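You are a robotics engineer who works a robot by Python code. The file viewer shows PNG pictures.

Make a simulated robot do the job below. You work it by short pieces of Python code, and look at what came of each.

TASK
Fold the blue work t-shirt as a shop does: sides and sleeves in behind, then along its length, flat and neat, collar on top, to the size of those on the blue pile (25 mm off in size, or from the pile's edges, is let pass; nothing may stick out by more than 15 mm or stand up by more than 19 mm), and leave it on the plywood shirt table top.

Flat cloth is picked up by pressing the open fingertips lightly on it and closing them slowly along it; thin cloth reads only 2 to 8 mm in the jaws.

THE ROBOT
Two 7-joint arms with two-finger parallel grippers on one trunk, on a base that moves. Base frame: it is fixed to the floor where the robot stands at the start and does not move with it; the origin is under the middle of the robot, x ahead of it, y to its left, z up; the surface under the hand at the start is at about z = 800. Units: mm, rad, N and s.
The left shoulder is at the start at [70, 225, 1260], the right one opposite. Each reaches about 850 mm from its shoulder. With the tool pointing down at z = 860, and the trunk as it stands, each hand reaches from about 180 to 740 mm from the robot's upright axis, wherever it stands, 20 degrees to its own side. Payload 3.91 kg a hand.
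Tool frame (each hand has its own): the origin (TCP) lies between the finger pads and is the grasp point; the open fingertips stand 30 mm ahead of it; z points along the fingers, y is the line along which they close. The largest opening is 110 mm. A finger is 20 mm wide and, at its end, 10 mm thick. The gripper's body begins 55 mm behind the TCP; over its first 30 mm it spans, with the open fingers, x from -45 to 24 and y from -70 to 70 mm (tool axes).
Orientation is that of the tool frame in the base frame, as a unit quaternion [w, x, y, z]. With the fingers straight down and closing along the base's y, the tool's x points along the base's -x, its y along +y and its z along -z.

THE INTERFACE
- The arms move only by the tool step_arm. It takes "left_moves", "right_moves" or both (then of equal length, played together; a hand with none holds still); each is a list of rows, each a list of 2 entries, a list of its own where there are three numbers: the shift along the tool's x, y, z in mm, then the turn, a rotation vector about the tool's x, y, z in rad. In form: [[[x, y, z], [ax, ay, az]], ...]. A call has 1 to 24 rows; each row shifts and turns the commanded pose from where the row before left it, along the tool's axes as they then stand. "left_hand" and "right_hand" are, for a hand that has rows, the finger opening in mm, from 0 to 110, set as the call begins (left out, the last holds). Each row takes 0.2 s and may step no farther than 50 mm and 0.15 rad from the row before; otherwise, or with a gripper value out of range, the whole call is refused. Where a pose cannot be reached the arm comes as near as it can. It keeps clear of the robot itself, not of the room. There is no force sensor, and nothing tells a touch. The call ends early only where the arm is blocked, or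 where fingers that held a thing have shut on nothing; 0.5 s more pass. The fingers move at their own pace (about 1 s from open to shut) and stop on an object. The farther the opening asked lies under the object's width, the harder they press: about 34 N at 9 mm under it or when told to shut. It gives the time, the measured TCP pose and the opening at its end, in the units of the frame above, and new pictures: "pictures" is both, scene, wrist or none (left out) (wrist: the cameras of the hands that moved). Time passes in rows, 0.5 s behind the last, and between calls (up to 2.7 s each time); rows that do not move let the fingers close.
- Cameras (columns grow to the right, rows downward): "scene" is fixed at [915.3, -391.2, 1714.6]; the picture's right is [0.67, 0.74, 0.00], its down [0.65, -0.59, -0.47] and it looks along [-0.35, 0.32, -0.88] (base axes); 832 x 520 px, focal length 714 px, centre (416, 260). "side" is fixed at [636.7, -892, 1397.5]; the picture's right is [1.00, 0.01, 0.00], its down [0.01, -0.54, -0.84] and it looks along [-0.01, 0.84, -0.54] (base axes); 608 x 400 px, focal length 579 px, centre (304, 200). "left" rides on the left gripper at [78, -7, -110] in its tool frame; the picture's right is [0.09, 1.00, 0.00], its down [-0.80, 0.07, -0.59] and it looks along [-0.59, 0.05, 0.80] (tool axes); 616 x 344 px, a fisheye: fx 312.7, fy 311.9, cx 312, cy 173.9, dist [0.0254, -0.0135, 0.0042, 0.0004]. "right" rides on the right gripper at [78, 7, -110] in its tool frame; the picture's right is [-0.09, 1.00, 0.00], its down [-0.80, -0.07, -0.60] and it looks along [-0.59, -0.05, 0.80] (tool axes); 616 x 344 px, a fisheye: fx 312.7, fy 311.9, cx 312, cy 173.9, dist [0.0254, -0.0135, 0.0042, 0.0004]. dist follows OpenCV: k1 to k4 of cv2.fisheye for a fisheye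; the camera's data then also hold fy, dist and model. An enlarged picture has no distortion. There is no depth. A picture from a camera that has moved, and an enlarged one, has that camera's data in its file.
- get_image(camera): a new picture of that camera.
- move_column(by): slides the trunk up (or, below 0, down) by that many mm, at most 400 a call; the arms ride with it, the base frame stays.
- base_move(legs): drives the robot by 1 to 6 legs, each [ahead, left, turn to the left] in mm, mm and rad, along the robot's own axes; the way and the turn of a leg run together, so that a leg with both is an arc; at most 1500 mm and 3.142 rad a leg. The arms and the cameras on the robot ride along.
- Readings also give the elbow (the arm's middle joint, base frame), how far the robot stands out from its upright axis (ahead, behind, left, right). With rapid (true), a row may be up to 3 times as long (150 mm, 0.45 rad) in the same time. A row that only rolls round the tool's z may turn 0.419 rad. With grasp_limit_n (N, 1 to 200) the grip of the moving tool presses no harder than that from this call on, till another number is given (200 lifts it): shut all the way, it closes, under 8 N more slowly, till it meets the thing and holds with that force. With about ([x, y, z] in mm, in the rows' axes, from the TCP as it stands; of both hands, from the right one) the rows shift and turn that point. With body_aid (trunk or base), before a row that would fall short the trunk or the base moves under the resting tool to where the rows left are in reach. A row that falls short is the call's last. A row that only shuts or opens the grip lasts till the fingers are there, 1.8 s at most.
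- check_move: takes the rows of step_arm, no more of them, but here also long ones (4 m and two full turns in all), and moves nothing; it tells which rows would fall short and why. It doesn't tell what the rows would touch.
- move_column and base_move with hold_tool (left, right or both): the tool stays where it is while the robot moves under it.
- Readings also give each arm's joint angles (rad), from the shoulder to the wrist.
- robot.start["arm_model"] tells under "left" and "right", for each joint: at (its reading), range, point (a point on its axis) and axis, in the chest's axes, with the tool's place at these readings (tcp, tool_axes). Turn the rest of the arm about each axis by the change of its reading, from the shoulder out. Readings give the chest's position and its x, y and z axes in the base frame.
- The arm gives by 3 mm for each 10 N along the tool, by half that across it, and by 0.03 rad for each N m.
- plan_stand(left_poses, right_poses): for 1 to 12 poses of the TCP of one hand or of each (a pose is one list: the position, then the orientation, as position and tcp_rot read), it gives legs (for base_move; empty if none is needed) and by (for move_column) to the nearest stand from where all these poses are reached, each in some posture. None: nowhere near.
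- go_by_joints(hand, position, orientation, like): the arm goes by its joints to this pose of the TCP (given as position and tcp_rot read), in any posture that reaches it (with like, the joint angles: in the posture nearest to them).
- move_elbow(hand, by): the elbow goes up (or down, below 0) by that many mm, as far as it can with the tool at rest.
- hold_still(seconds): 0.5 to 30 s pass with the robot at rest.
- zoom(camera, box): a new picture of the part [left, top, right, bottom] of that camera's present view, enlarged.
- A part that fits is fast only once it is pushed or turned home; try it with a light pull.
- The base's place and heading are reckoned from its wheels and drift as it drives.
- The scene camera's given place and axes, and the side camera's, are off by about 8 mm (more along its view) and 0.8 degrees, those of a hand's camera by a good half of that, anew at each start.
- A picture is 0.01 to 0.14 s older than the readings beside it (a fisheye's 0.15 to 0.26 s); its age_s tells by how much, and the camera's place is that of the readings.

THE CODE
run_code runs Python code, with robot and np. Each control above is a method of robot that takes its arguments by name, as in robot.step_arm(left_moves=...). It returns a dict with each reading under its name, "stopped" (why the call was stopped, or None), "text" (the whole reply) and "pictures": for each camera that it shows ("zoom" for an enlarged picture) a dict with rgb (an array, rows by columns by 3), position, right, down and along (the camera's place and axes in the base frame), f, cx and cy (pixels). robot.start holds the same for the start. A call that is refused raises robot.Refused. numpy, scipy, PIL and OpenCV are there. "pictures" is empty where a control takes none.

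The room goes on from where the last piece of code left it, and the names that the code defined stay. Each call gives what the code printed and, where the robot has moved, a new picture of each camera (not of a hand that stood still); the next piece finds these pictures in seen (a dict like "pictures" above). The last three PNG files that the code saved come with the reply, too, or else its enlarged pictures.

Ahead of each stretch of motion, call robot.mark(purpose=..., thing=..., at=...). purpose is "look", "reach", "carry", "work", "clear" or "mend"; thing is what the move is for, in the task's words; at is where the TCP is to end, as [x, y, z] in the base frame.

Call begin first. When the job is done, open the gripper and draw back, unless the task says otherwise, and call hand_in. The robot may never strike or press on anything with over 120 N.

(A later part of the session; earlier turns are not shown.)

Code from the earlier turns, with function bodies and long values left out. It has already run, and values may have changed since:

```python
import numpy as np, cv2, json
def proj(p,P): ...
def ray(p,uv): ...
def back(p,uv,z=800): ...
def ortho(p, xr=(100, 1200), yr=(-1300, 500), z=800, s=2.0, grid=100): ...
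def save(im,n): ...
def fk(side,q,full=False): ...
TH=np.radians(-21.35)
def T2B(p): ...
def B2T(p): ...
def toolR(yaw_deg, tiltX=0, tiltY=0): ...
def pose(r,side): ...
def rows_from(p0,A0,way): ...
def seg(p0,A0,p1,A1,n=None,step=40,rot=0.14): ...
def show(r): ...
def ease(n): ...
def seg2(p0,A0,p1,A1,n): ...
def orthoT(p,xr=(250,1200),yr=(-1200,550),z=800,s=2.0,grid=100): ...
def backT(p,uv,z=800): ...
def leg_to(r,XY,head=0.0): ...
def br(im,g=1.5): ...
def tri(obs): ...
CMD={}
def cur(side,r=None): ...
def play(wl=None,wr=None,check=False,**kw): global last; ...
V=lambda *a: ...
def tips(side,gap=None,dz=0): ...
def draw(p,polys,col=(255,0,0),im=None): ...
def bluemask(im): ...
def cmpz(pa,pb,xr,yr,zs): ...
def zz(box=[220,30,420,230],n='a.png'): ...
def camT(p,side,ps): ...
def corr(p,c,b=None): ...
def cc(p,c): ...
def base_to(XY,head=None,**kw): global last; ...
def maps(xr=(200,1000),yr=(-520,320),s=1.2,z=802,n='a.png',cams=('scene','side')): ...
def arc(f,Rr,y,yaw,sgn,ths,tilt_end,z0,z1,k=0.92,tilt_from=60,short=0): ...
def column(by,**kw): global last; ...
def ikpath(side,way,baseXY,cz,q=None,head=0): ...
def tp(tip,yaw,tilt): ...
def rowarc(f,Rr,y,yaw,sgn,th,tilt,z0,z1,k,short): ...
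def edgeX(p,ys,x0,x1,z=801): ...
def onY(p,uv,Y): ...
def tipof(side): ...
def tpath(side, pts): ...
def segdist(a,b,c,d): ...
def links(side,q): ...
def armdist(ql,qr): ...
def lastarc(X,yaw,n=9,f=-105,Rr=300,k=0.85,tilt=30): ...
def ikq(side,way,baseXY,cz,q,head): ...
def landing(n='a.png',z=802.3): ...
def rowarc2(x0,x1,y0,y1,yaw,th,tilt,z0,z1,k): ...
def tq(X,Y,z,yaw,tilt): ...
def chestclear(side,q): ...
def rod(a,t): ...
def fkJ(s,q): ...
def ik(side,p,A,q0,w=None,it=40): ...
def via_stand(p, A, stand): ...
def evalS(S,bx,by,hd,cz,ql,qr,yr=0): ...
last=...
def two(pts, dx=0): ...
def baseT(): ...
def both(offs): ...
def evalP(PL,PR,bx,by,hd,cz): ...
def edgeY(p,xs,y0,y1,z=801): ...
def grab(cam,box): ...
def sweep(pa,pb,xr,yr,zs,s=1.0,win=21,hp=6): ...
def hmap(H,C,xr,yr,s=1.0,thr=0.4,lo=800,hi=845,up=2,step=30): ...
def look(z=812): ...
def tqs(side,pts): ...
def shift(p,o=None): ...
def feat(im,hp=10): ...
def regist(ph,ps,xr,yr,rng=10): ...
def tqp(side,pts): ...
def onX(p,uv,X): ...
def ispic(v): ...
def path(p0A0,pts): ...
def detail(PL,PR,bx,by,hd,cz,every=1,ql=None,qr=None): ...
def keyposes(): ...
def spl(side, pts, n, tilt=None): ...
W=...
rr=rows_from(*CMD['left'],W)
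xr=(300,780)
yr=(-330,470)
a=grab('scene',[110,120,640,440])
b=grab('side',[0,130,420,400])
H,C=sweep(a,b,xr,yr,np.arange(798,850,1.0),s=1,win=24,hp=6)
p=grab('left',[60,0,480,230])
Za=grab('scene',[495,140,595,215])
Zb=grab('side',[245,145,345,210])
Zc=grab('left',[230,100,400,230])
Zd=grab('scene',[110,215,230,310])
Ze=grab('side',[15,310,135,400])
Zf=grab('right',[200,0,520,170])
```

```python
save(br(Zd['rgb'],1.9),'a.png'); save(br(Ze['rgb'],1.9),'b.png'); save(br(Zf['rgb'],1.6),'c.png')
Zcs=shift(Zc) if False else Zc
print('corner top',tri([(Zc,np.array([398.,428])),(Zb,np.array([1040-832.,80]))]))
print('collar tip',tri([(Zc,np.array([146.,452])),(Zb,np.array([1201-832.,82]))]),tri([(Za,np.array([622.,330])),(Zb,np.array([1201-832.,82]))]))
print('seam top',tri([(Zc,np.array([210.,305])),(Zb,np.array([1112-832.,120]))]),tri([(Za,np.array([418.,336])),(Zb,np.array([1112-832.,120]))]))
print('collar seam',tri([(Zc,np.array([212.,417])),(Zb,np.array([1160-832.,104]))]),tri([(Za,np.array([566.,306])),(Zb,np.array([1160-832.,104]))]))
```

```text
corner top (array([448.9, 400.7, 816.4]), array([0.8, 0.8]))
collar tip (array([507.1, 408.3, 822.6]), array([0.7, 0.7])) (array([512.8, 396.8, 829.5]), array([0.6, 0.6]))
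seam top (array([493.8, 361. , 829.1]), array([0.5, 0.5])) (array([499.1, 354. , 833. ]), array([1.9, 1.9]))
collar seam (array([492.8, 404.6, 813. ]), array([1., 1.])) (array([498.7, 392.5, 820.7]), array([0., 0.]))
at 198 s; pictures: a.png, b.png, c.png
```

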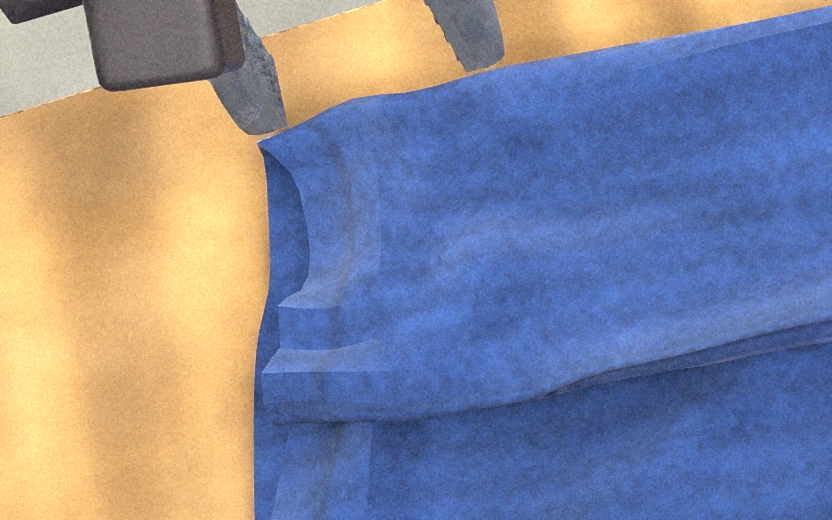

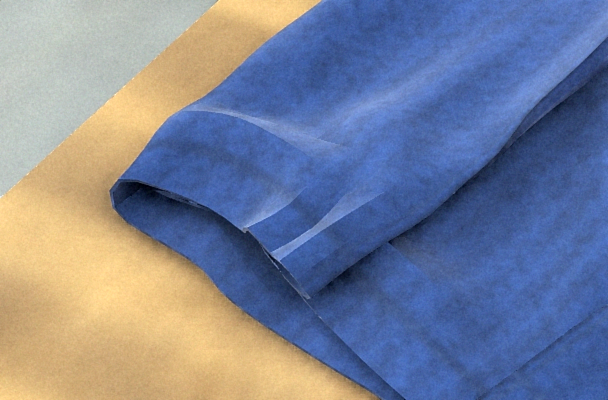

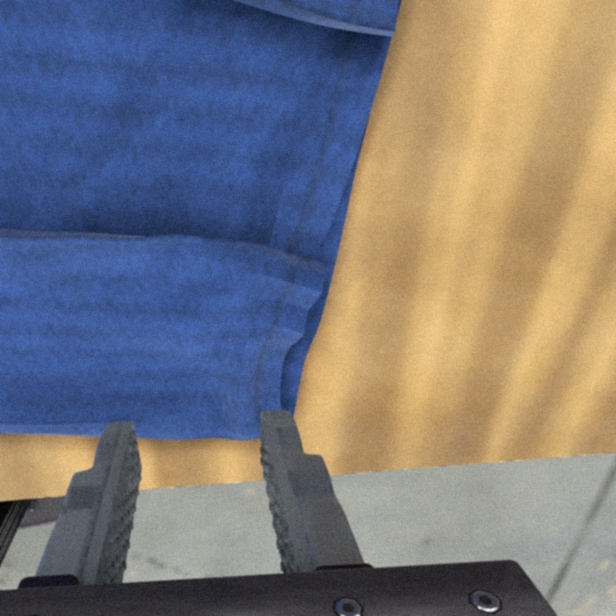

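```python
def sim_base(b1,n=8,cz=None):
    # joints after a base move with both tools held
    b0=np.r_[baseT(),np.degrees(last['robot x, y, heading'][2]-TH)]; cz=last['chest position'][2] if cz is None else cz
    ql=np.array(last['left_joint angles']); qr=np.array(last['right_joint angles']); worst=[0,0,999,999]
    for k in range(1,n+1):
        b=b0+(np.array(b1)-b0)*k/n
        Q,E=ikq('left',[CMD['left']],b[:2],cz,ql,b[2]); ql=Q[0]; Q2,E2=ikq('right',[CMD['right']],b[:2],cz,qr,b[2]); qr=Q2[0]
        worst=[max(worst[0],E[0]),max(worst[1],E2[0]),min(worst[2],int(armdist(ql,qr))),min(worst[3],int(chestclear('left',ql)),int(chestclear('right',qr)))]
    return ql,qr,worst
L=[(452,365,830,-90),(452,370,803,-90),(378,262,803,-90),(378,262,860,-90),(600,60,860,-90),(680,90,920,-90),(430,160,815,-146),(620,270,850,-90),(630,290,803,-90)]
Rr=[(385,-197,830,0),(385,-197,803,0),(378,-352,803,0),(378,-352,803,0),(378,-352,803,0),(378,-352,803,0),(378,-352,803,0),(500,-352,850,0),(620,-352,803,0)]
PL=path(CMD['left'],[k+(3,) for k in L]); PR=path(CMD['right'],[k+(3,) for k in Rr])
for b in((100,0,0),(80,0,0),(60,0,0),(80,40,-10),(60,40,-10),(98,80,-20.5),(60,60,-20.5)):
    ql,qr,w=sim_base(b)
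    QL,EL=ikq('left',PL,b[:2],1211,ql,b[2]); QR,ER=ikq('right',PR,b[:2],1211,qr,b[2])
    print(b,w,EL[2::3],ER[2::3],int(min(armdist(x,y) for x,y in zip(QL,QR))),int(min(chestclear('left',x) for x in QL)),int(min(chestclear('right',x) for x in QR)))
```

```text
(100, 0, 0) [0, 0, 396, 179] [0, 0, 0, 0, 0, 0, 0, 0, 0] [0, 0, 0, 0, 0, 0, 0, 0, 0] 359 145 164
(80, 0, 0) [0, 0, 396, 197] [0, 0, 0, 0, 0, 0, 0, 0, 0] [0, 0, 0, 0, 0, 0, 0, 0, 0] 359 163 183
(60, 0, 0) [0, 0, 396, 215] [0, 0, 0, 0, 0, 0, 0, 0, 0] [0, 0, 0, 0, 0, 0, 0, 0, 0] 359 181 202
(80, 40, -10) [0, 0, 396, 215] [0, 0, 0, 7, 0, 0, 0, 0, 0] [0, 0, 0, 0, 0, 0, 0, 0, 0] 359 148 215
(60, 40, -10) [0, 0, 396, 217] [0, 0, 0, 0, 0, 0, 0, 0, 0] [0, 0, 0, 0, 0, 0, 0, 0, 0] 359 166 233
(98, 80, -20.5) [0, 0, 396, 211] [0, 0, 7, 46, 0, 0, 0, 0, 0] [0, 0, 0, 0, 0, 0, 0, 0, 0] 359 122 232
(60, 60, -20.5) [0, 0, 396, 215] [0, 0, 0, 19, 0, 0, 0, 0, 0] [0, 0, 0, 0, 0, 0, 0, 0, 1] 359 148 242
at 198 s; pictures: none, as the robot has not moved
```

```python
robot.mark(purpose='mend',thing='near edge of the blue work t-shirt',at=T2B(CMD['left'][0]).tolist())
base_to((90,0),0,hold_tool='both')
pl=grab('left',[130,0,490,230]); pr=grab('right',[150,0,520,200]); a=grab('scene',[110,120,640,440])
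save(np.vstack([np.hstack([br(orthoT(q,(340,560),(250,450),815,0.4,25),1.7) for q in (pl,a)]),np.hstack([br(orthoT(q,(320,540),(-300,-100),803,0.4,25),1.7) for q in (pr,a)])]),'a.png')
```

```text
leg [  34.952 -240.472    0.357]
t 203.9 stopped None
left T [479.9 315.4 897.9] yaw -90.0 z [ 0.001 -0.003 -1.   ] gap 44.2 q [1.974, 1.213, -2.211, 2.08, -1.274, -0.005, -2.318] elb [ 276.  502. 1247.]
right T [ 413.4 -166.2  930.6] yaw 0.5 z [ 0.    -0.002 -1.   ] gap 41.6 q [2.035, 0.812, -2.135, 2.396, -1.197, 0.056, -0.072] elb [ 362. -430. 1299.]
base T [92.6  1.6] head 0.32 chest z 1210.7 stands [440.0, 260.0, 580.0, 510.0]
at 204 s; pictures: scene, right, left, side, a.png
```

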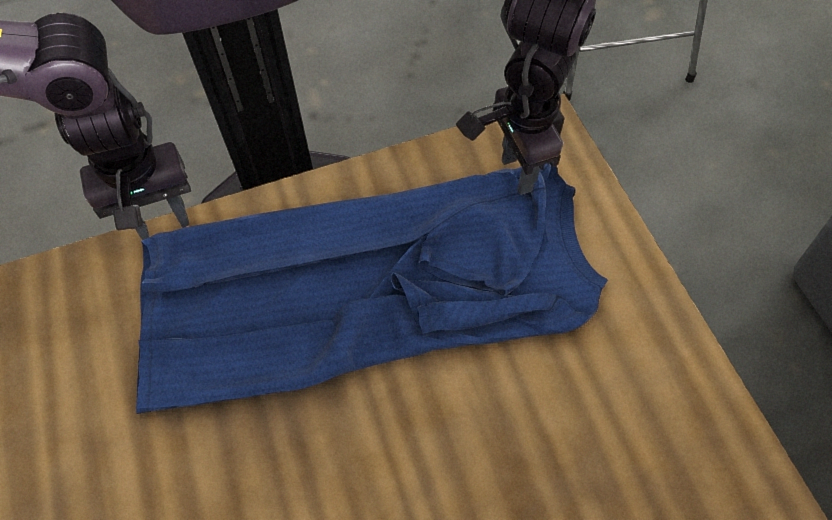

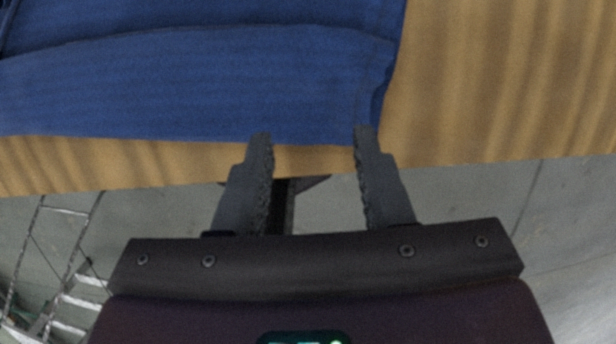

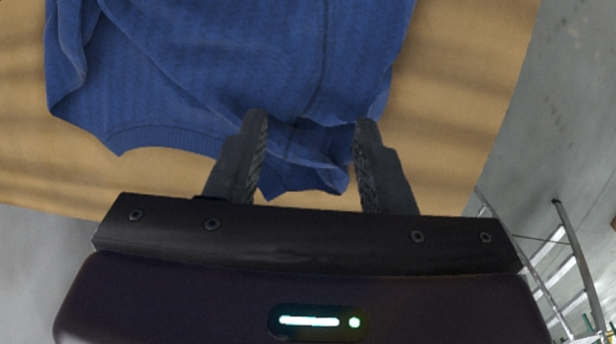

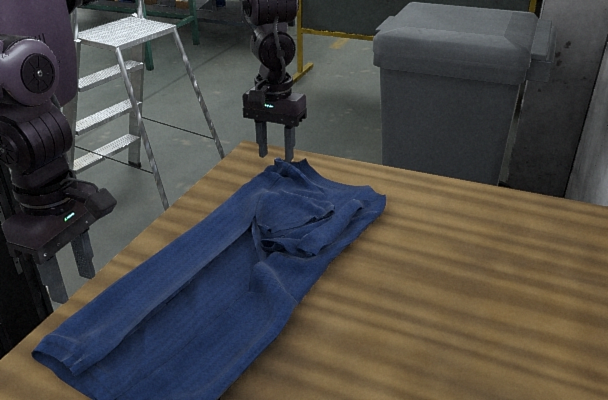

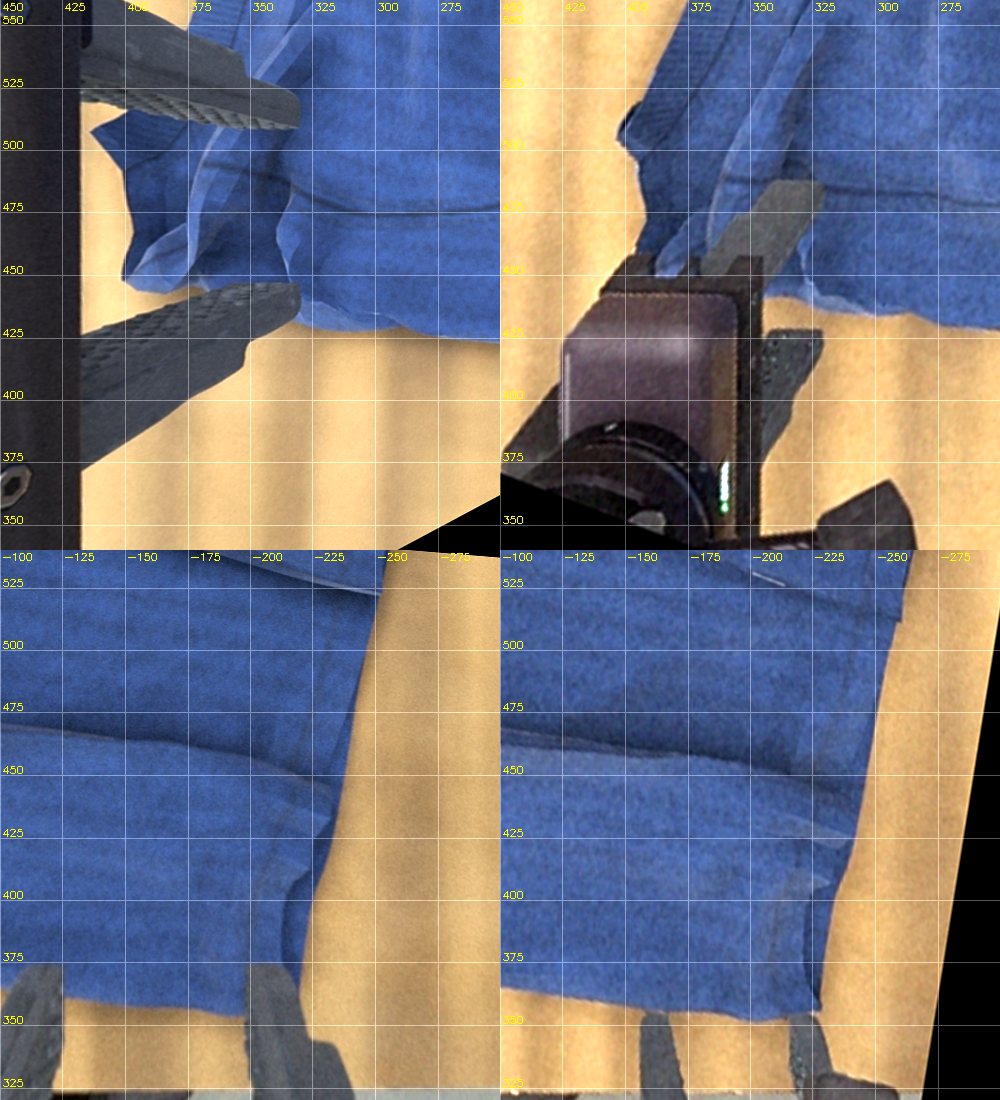

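```python
WL=spl('left',[(480,315,868,-90),(463,350,852,-90),(459,358,828,-90),(459,366,808,-90),(459,368,802.5,-90)],8)
WR=spl('right',[(413,-166,900,0.5),(392,-190,850,0),(385,-196,815,0),(385,-196,802.5,0)],8)
WL+=[WL[-1]]+seg2(*WL[-1],*tq(459,372,802.5,-90,0),4); WR+=[WR[-1]]+seg2(*WR[-1],*tq(380,-232,802.5,0,0),4)
robot.mark(purpose='mend',thing='near edge of the blue work t-shirt: stretch it',at=T2B(WR[-1][0]).tolist())
play(WL,WR,left_hand=0,right_hand=0,grasp_limit_n=15)
def over(xr=(300,780),yr=(-420,470),z=805,n='a.png',H=False):
    a=grab('scene',[30,110,640,500]); b=grab('side',[0,130,420,400])
    save(np.vstack([br(orthoT(q,xr,yr,z,0.9,50),1.6) for q in (a,b)]),n)
    if H:
        Hh,C=sweep(a,b,xr,yr,np.arange(798,850,1.0),s=1,win=24,hp=6); save(hmap(Hh,C,xr,yr,thr=0.3,step=25,up=2,hi=845),'c.png')
    return a,b
a,b=over()
```

```text
t 207.1 stopped None
left T [460.2 370.5 834.9] yaw -90.2 z [ 0.001 -0.006 -1.   ] gap 4.0 q [1.751, 1.365, -2.168, 1.977, -1.161, -0.126, -2.571] elb [ 239.  517. 1214.]
right T [ 380.2 -230.2  834.3] yaw 0.3 z [ 0.004  0.003 -1.   ] gap 0.0 q [1.656, 1.121, -2.176, 2.344, -1.143, -0.333, -0.436] elb [ 308. -486. 1212.]
base T [92.5  1.7] head 0.32 chest z 1211.0 stands [430.0, 260.0, 590.0, 560.0]
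left meas-cmd [ 1.2 -1.5  2.4] [-0.32 -0.06 -0.16]
right meas-cmd [0.2 1.8 1.8] [ 0.16 -0.2   0.26]
at 207 s; pictures: scene, right, left, side, a.png
```

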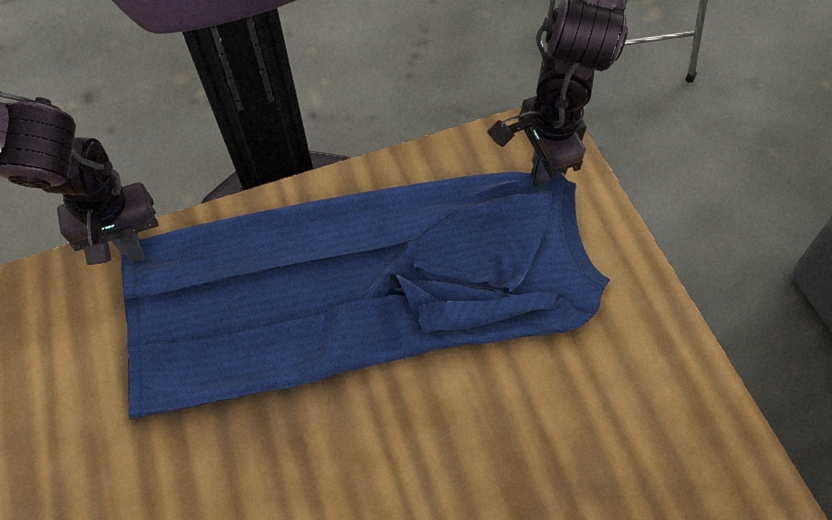

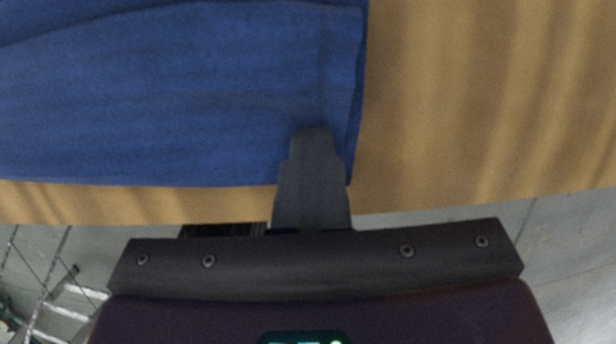

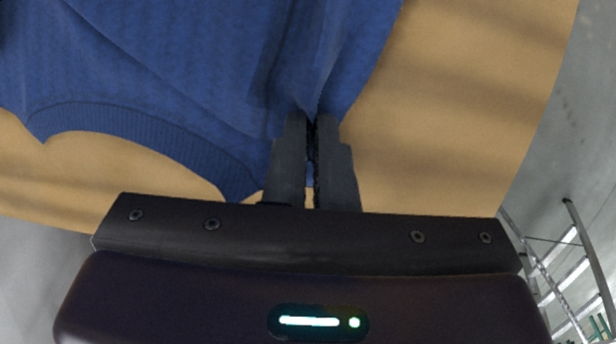

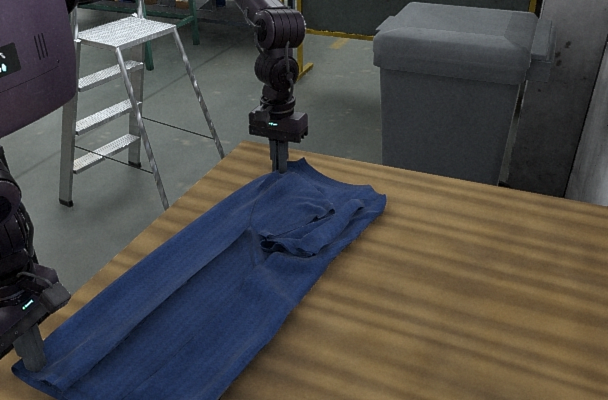

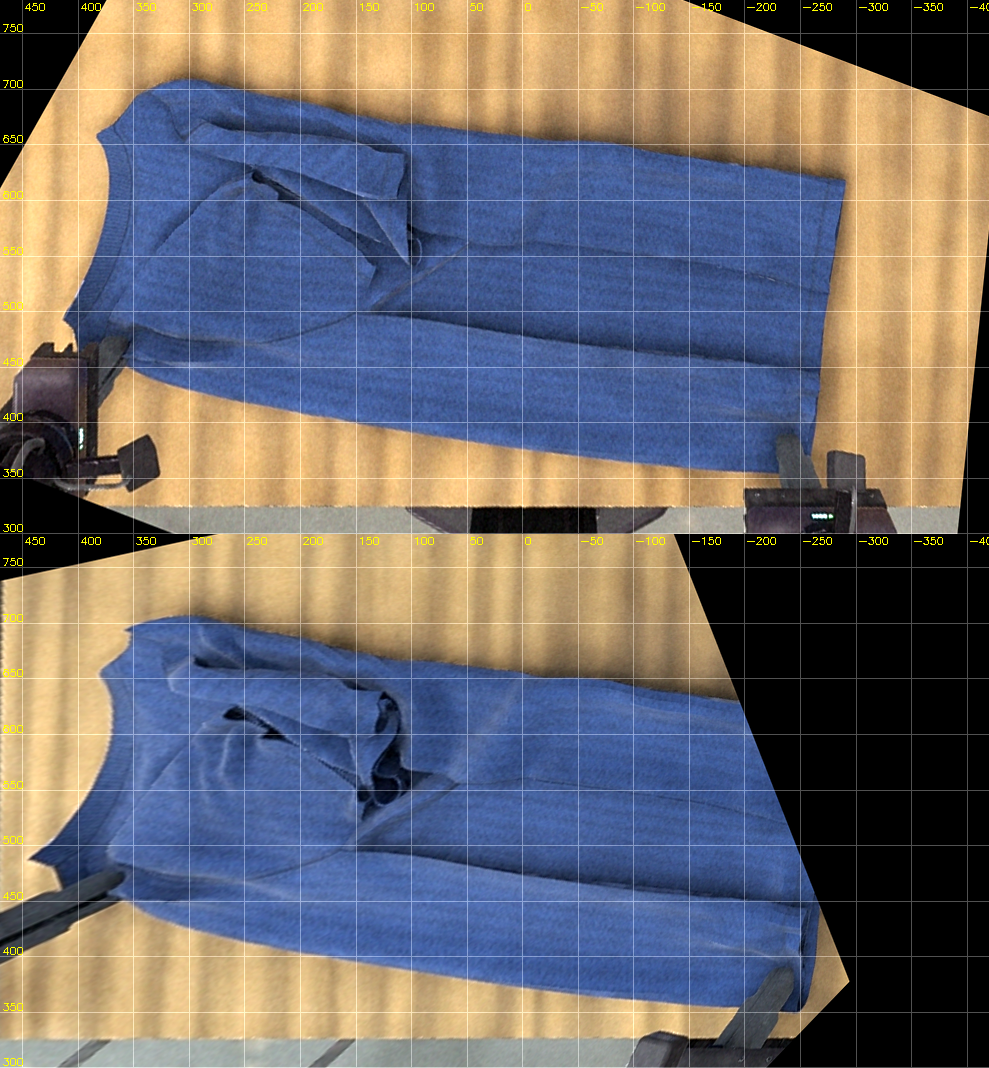

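```python
WL=seg2(*CMD['left'],*tq(412,308,803,-90,0),7); WR=seg2(*CMD['right'],*tq(378,-295,802.5,0,0),7)
robot.mark(purpose='mend',thing='near edge of the blue work t-shirt: slide it back',at=T2B(WR[-1][0]).tolist())
play(WL,WR)
a,b=over(H=True)
```

```text
t 208.9 stopped None
left T [413.1 309.  835.1] yaw -90.0 z [ 0.003 -0.002 -1.   ] gap 4.0 q [1.698, 1.344, -2.159, 2.204, -1.166, -0.246, -2.342] elb [ 246.  515. 1211.]
right T [ 377.8 -293.9  834.3] yaw 0.3 z [ 0.004  0.003 -1.   ] gap 0.0 q [1.621, 1.414, -2.119, 2.313, -1.176, -0.326, -0.744] elb [ 227. -517. 1204.]
base T [92.5  1.7] head 0.32 chest z 1211.5 stands [390.0, 260.0, 590.0, 590.0]
left meas-cmd [1.1 1.  2.1] [-0.13 -0.19  0.  ]
right meas-cmd [-0.2  1.1  1.8] [ 0.16 -0.2   0.26]
at 209 s; pictures: scene, right, left, side, a.png, c.png
```

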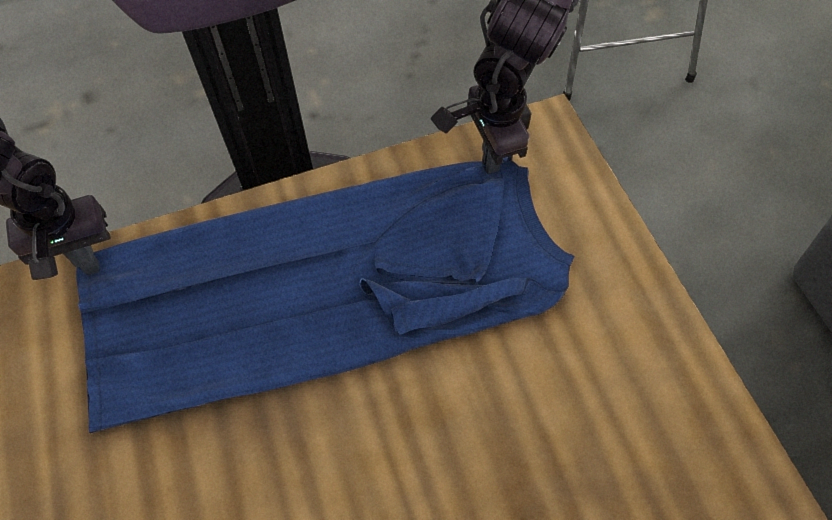

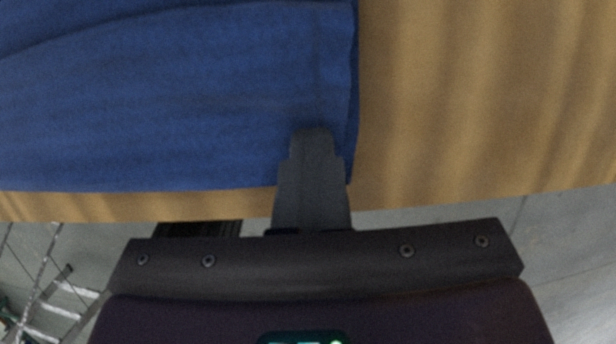

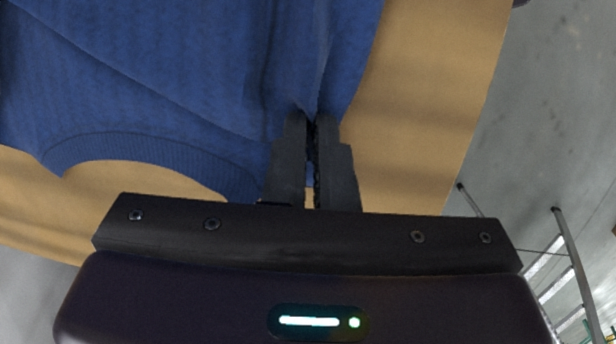

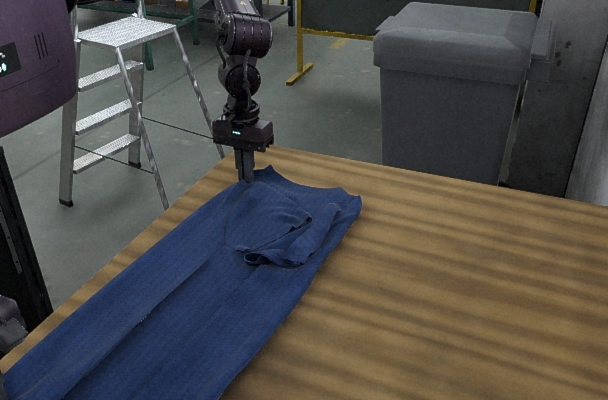

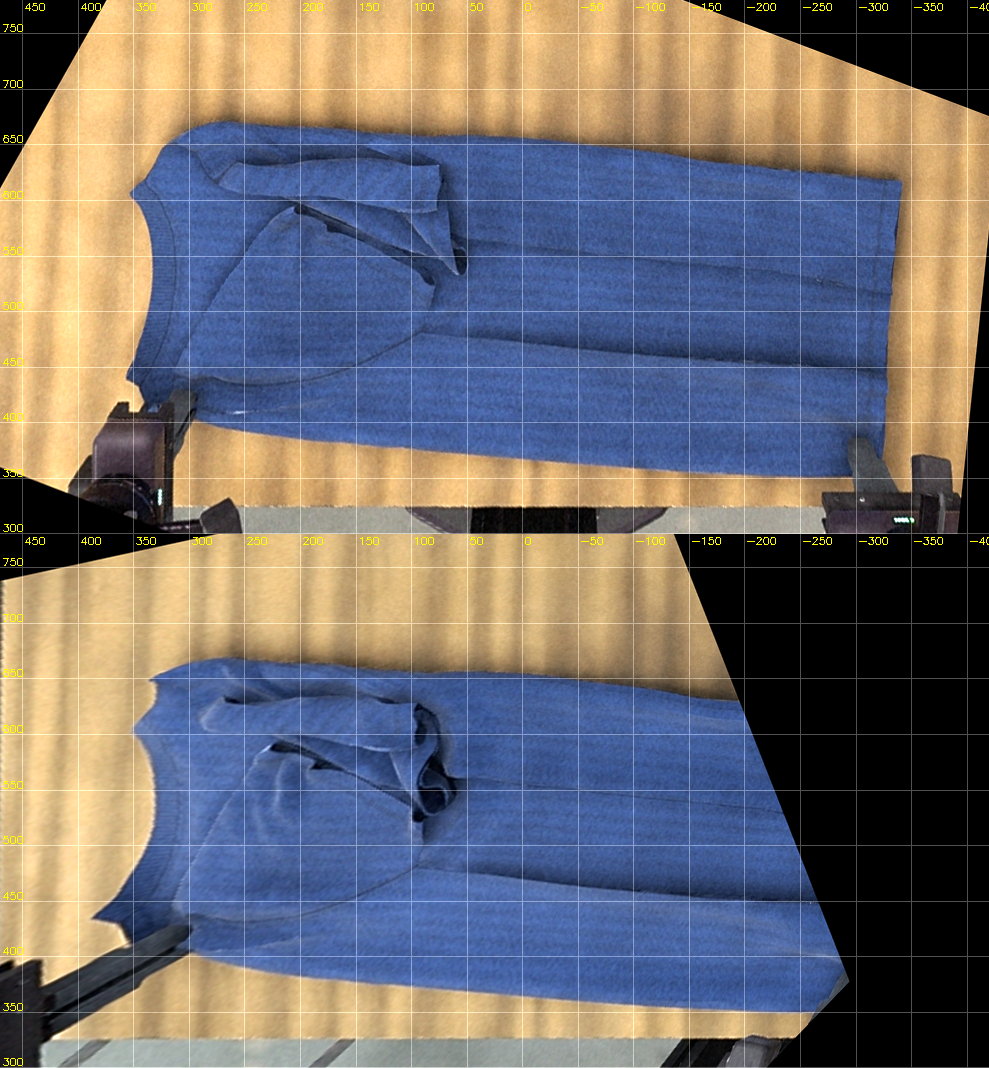

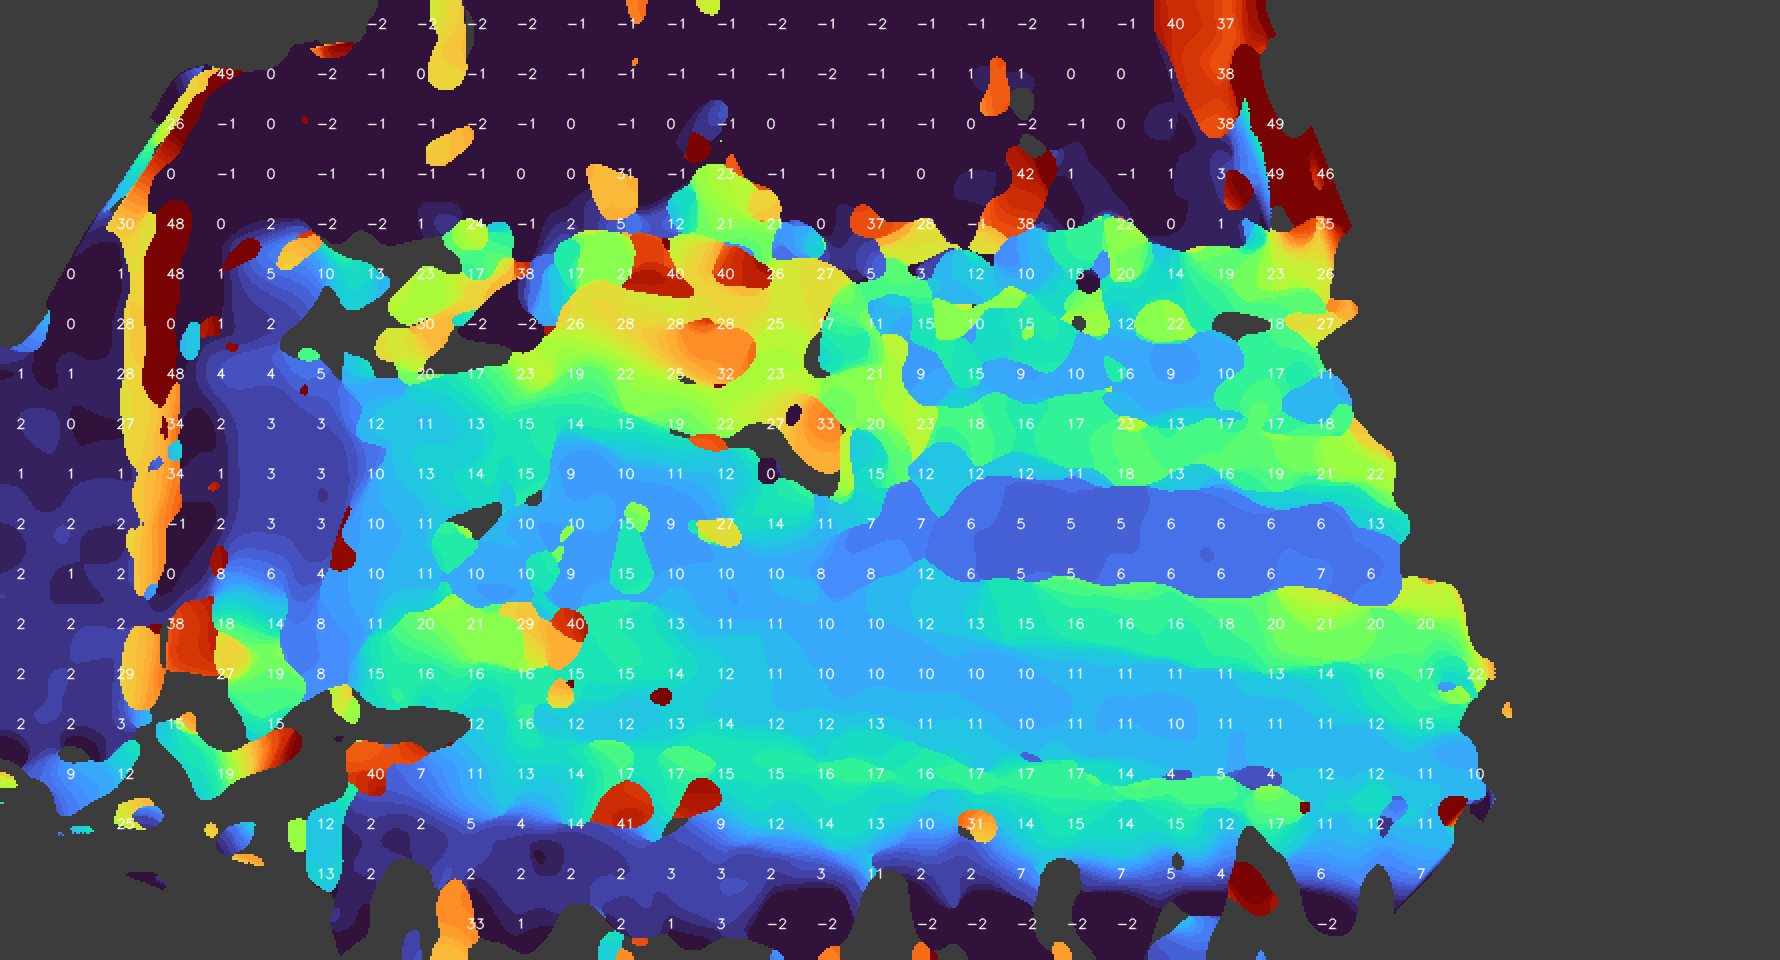

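```python
WL=seg2(*CMD['left'],*tq(376,260,803,-87,0),6); WR=seg2(*CMD['right'],*tq(380,-343,802.5,3,0),6)
robot.mark(purpose='mend',thing='near edge of the blue work t-shirt: slide it back',at=T2B(WR[-1][0]).tolist())
play(WL,WR)
a,b=over()
p=grab('left',[200,20,420,220]); save(br(p['rgb'],1.7),'b.png')
```

```text
t 210.7 stopped None
left T [377.1 259.9 835.1] yaw -86.9 z [-0.001  0.003 -1.   ] gap 4.0 q [1.637, 1.241, -2.149, 2.342, -1.173, -0.337, -2.061] elb [ 275.  505. 1208.]
right T [ 379.9 -342.1  834.3] yaw 2.9 z [ 0.004  0.001 -1.   ] gap 0.0 q [1.623, 1.569, -2.091, 2.248, -1.19, -0.29, -1.0] elb [ 181. -523. 1203.]
base T [92.5  1.7] head 0.32 chest z 1211.5 stands [390.0, 260.0, 580.0, 590.0]
left meas-cmd [ 1.1 -0.1  2.1] [0.16 0.03 0.05]
right meas-cmd [-0.1  0.9  1.8] [ 0.05 -0.22 -0.07]
at 211 s; pictures: scene, right, left, side, a.png, b.png
```

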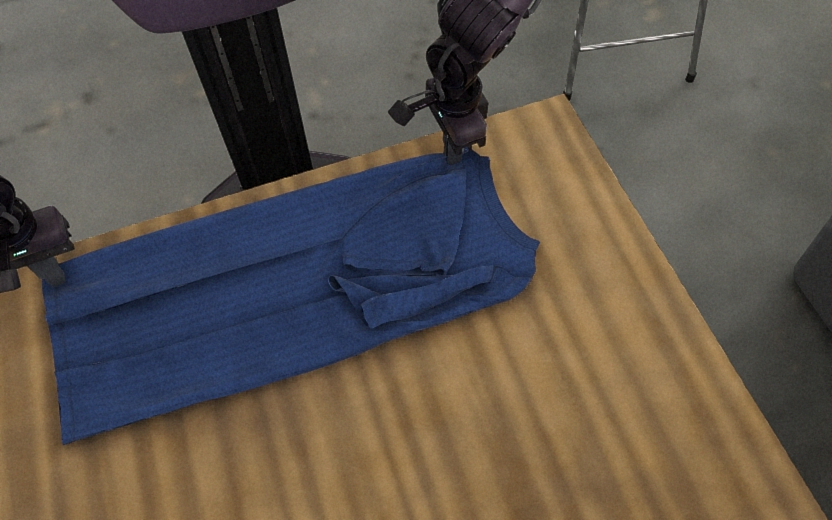

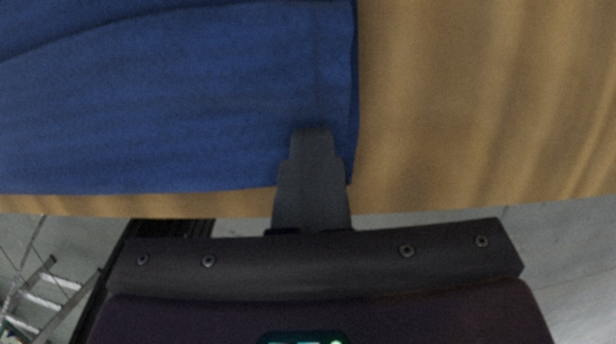

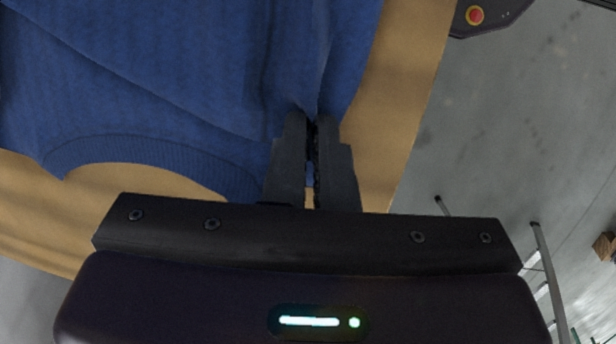

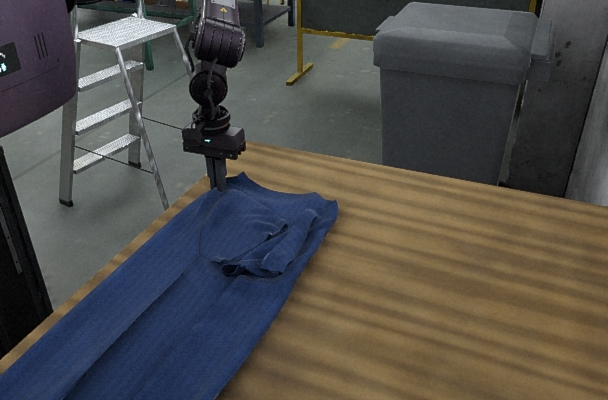

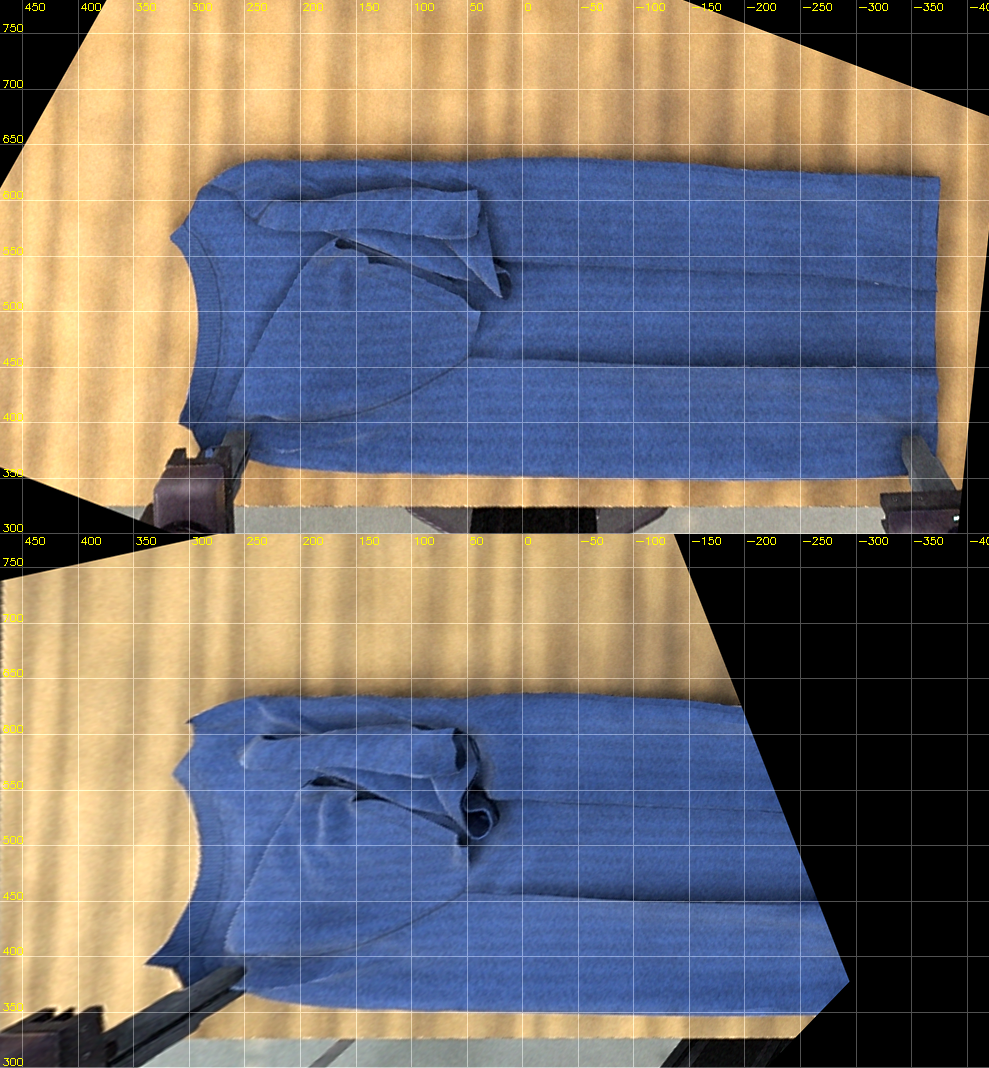

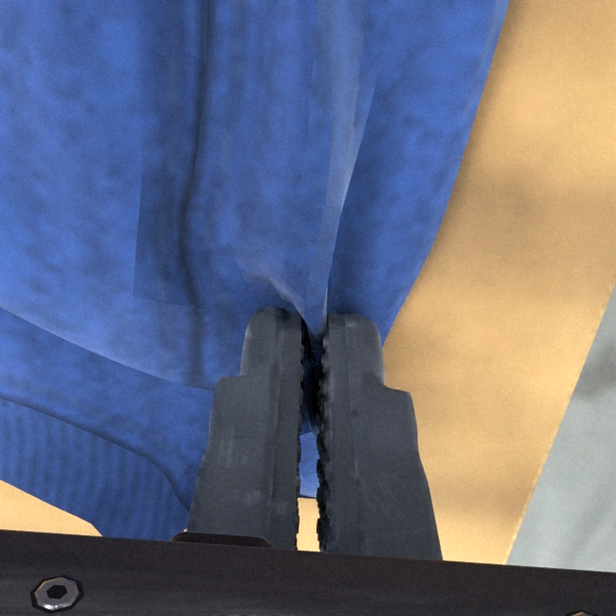

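```python
W=[CMD['left']]+spl('left',[(376,260,803,-87),(376,260,825,-87),(400,240,862,-88),(520,140,880,-90),(606,76,872,-90)],14)
rr=rows_from(*CMD['left'],W); print(len(W),max(np.linalg.norm(r[0]) for r in rr),max(np.linalg.norm(r[1]) for r in rr))
robot.mark(purpose='mend',thing='far sleeve of the blue work t-shirt',at=T2B(tq(606,76,823,-90,0)[0]).tolist())
play(W,left_hand=22)
p=grab('left',[190,0,430,240])
dz=last['left_position'][2]-30-825
save(draw(p,tips('left',gap=34,dz=dz),(0,255,0),draw(p,tips('left'),im=br(p['rgb'],1.7))),'b.png')
a,b=over()
b=grab('side',[170,160,370,300]); save(cv2.resize(br(b['rgb'],1.8),None,fx=1.5,fy=1.5,interpolation=cv2.INTER_CUBIC),'c.png')
```

```text
15 31.860084499764035 0.009568169261872324
t 214.7 stopped None
left T [606.2  75.5 901.8] yaw -89.8 z [-0.005  0.003 -1.   ] gap 21.8 q [1.761, 0.311, -1.991, 1.487, -1.227, 0.211, -1.967] elb [ 449.  301. 1257.]
right T [ 380.  -343.   834.3] yaw 2.9 z [ 0.004  0.001 -1.   ] gap 0.0 q [1.625, 1.576, -2.086, 2.255, -1.199, -0.29, -0.998] elb [ 179. -523. 1201.]
base T [92.5  1.7] head 0.32 chest z 1210.1 stands [570.0, 260.0, 380.0, 590.0]
left meas-cmd [ 0.2 -0.5 -0.2] [0.19 0.28 0.16]
right meas-cmd [0.  0.  1.8] [ 0.05 -0.22 -0.07]
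at 215 s; pictures: scene, left, side, b.png, a.png, c.png
```

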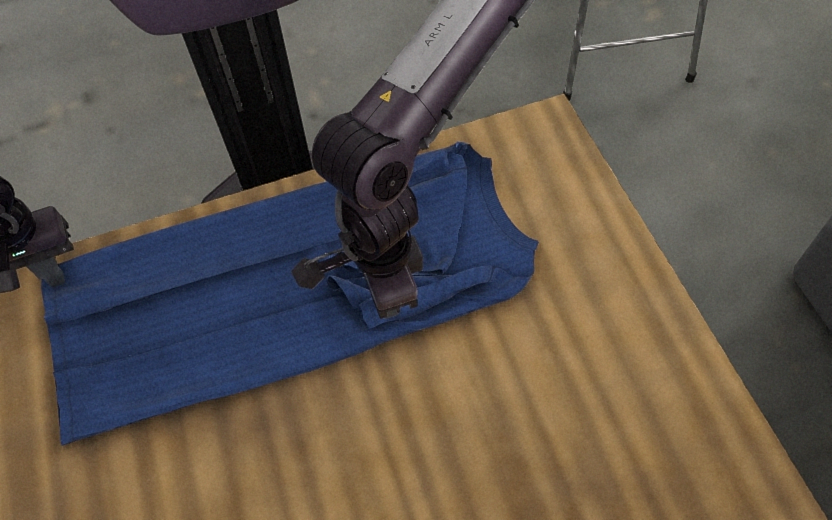

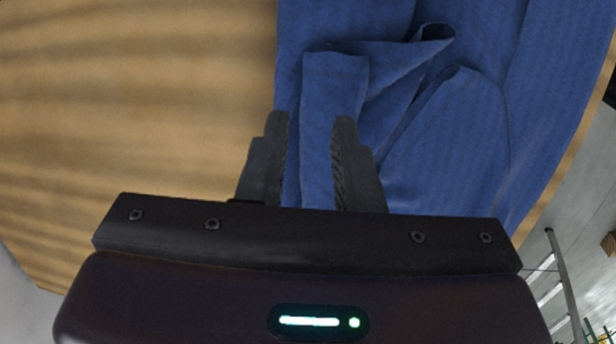

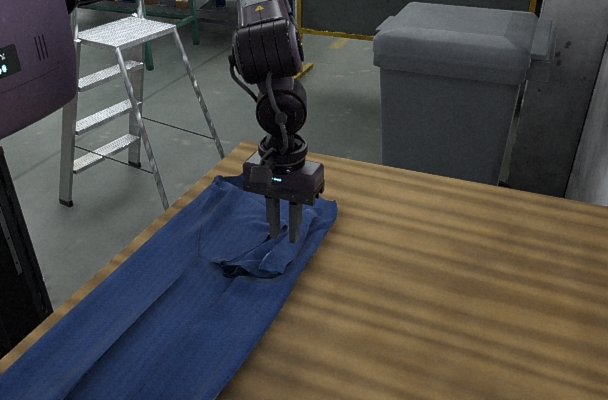

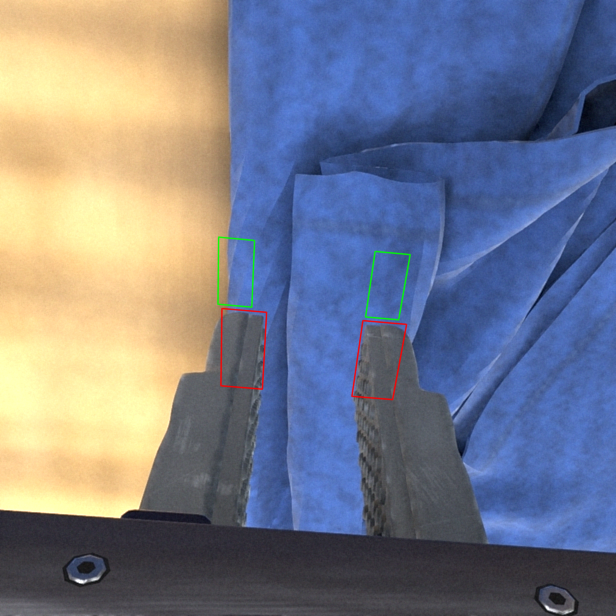

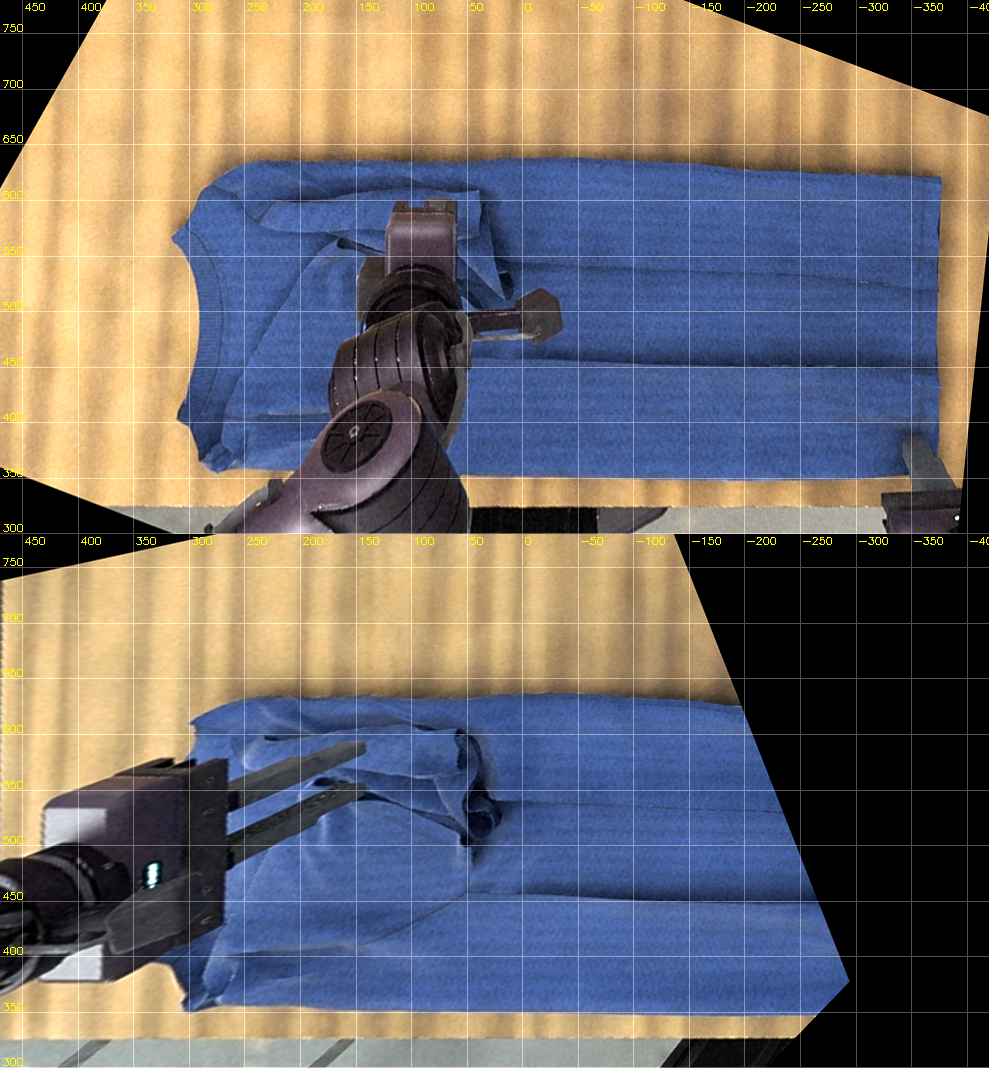

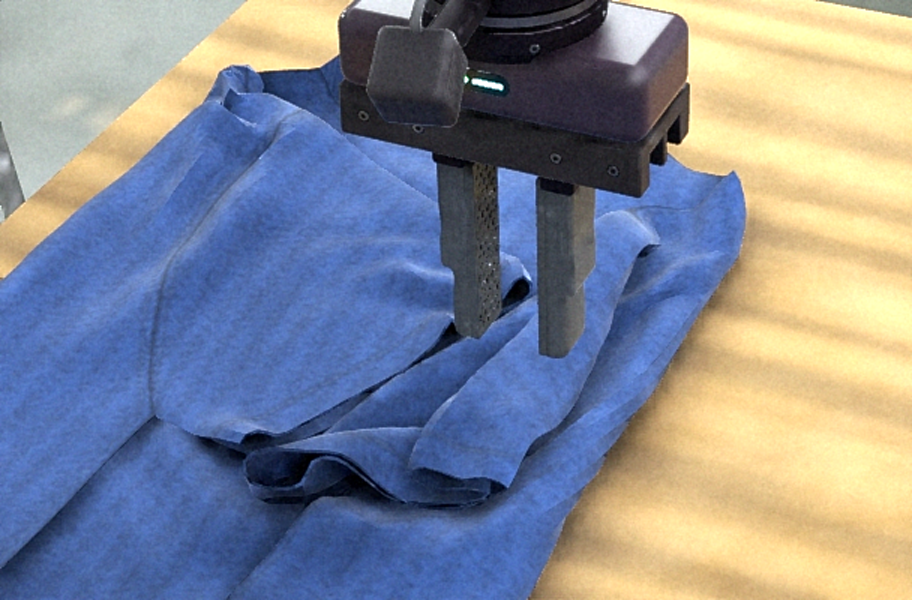

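```python
G=tq(601,73,821,-90,0)
play(seg2(*CMD['left'],*G,4),left_hand=32)
play([G],left_hand=0,grasp_limit_n=8)
p=grab('left',[220,30,400,210]); d=grab('side',[200,200,340,295])
save(br(p['rgb'],1.7),'a.png'); save(br(d['rgb'],1.7),'b.png')
```

```text
t 215.9 stopped None
left T [601.8  72.5 850.9] yaw -89.8 z [ 0.  0. -1.] gap 31.8 q [1.665, 0.286, -2.032, 1.447, -1.15, 0.14, -1.969] elb [ 454.  294. 1229.]
right T [ 380.  -343.   834.2] yaw 2.9 z [ 0.004  0.001 -1.   ] gap 0.0 q [1.625, 1.576, -2.086, 2.255, -1.199, -0.29, -0.998] elb [ 179. -524. 1201.]
base T [92.5  1.7] head 0.32 chest z 1210.1 stands [570.0, 260.0, 370.0, 590.0]
left meas-cmd [ 0.8 -0.5 -0.1] [0.   0.   0.16]
right meas-cmd [0.  0.  1.7] [ 0.05 -0.22 -0.07]
t 218.1 stopped None
left T [601.3  72.3 850.9] yaw -89.8 z [ 0.001  0.002 -1.   ] gap 3.2 q [1.665, 0.284, -2.03, 1.449, -1.152, 0.138, -1.967] elb [ 454.  294. 1229.]
right T [ 380.  -343.   834.2] yaw 2.9 z [ 0.004  0.001 -1.   ] gap 0.0 q [1.625, 1.576, -2.086, 2.255, -1.197, -0.29, -0.998] elb [ 179. -524. 1201.]
base T [92.5  1.7] head 0.32 chest z 1210.1 stands [560.0, 260.0, 370.0, 590.0]
left meas-cmd [ 0.3 -0.7 -0.1] [ 0.09 -0.06  0.16]
right meas-cmd [0.  0.  1.7] [ 0.05 -0.22 -0.07]
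at 218 s; pictures: scene, left, side, a.png, b.png
```

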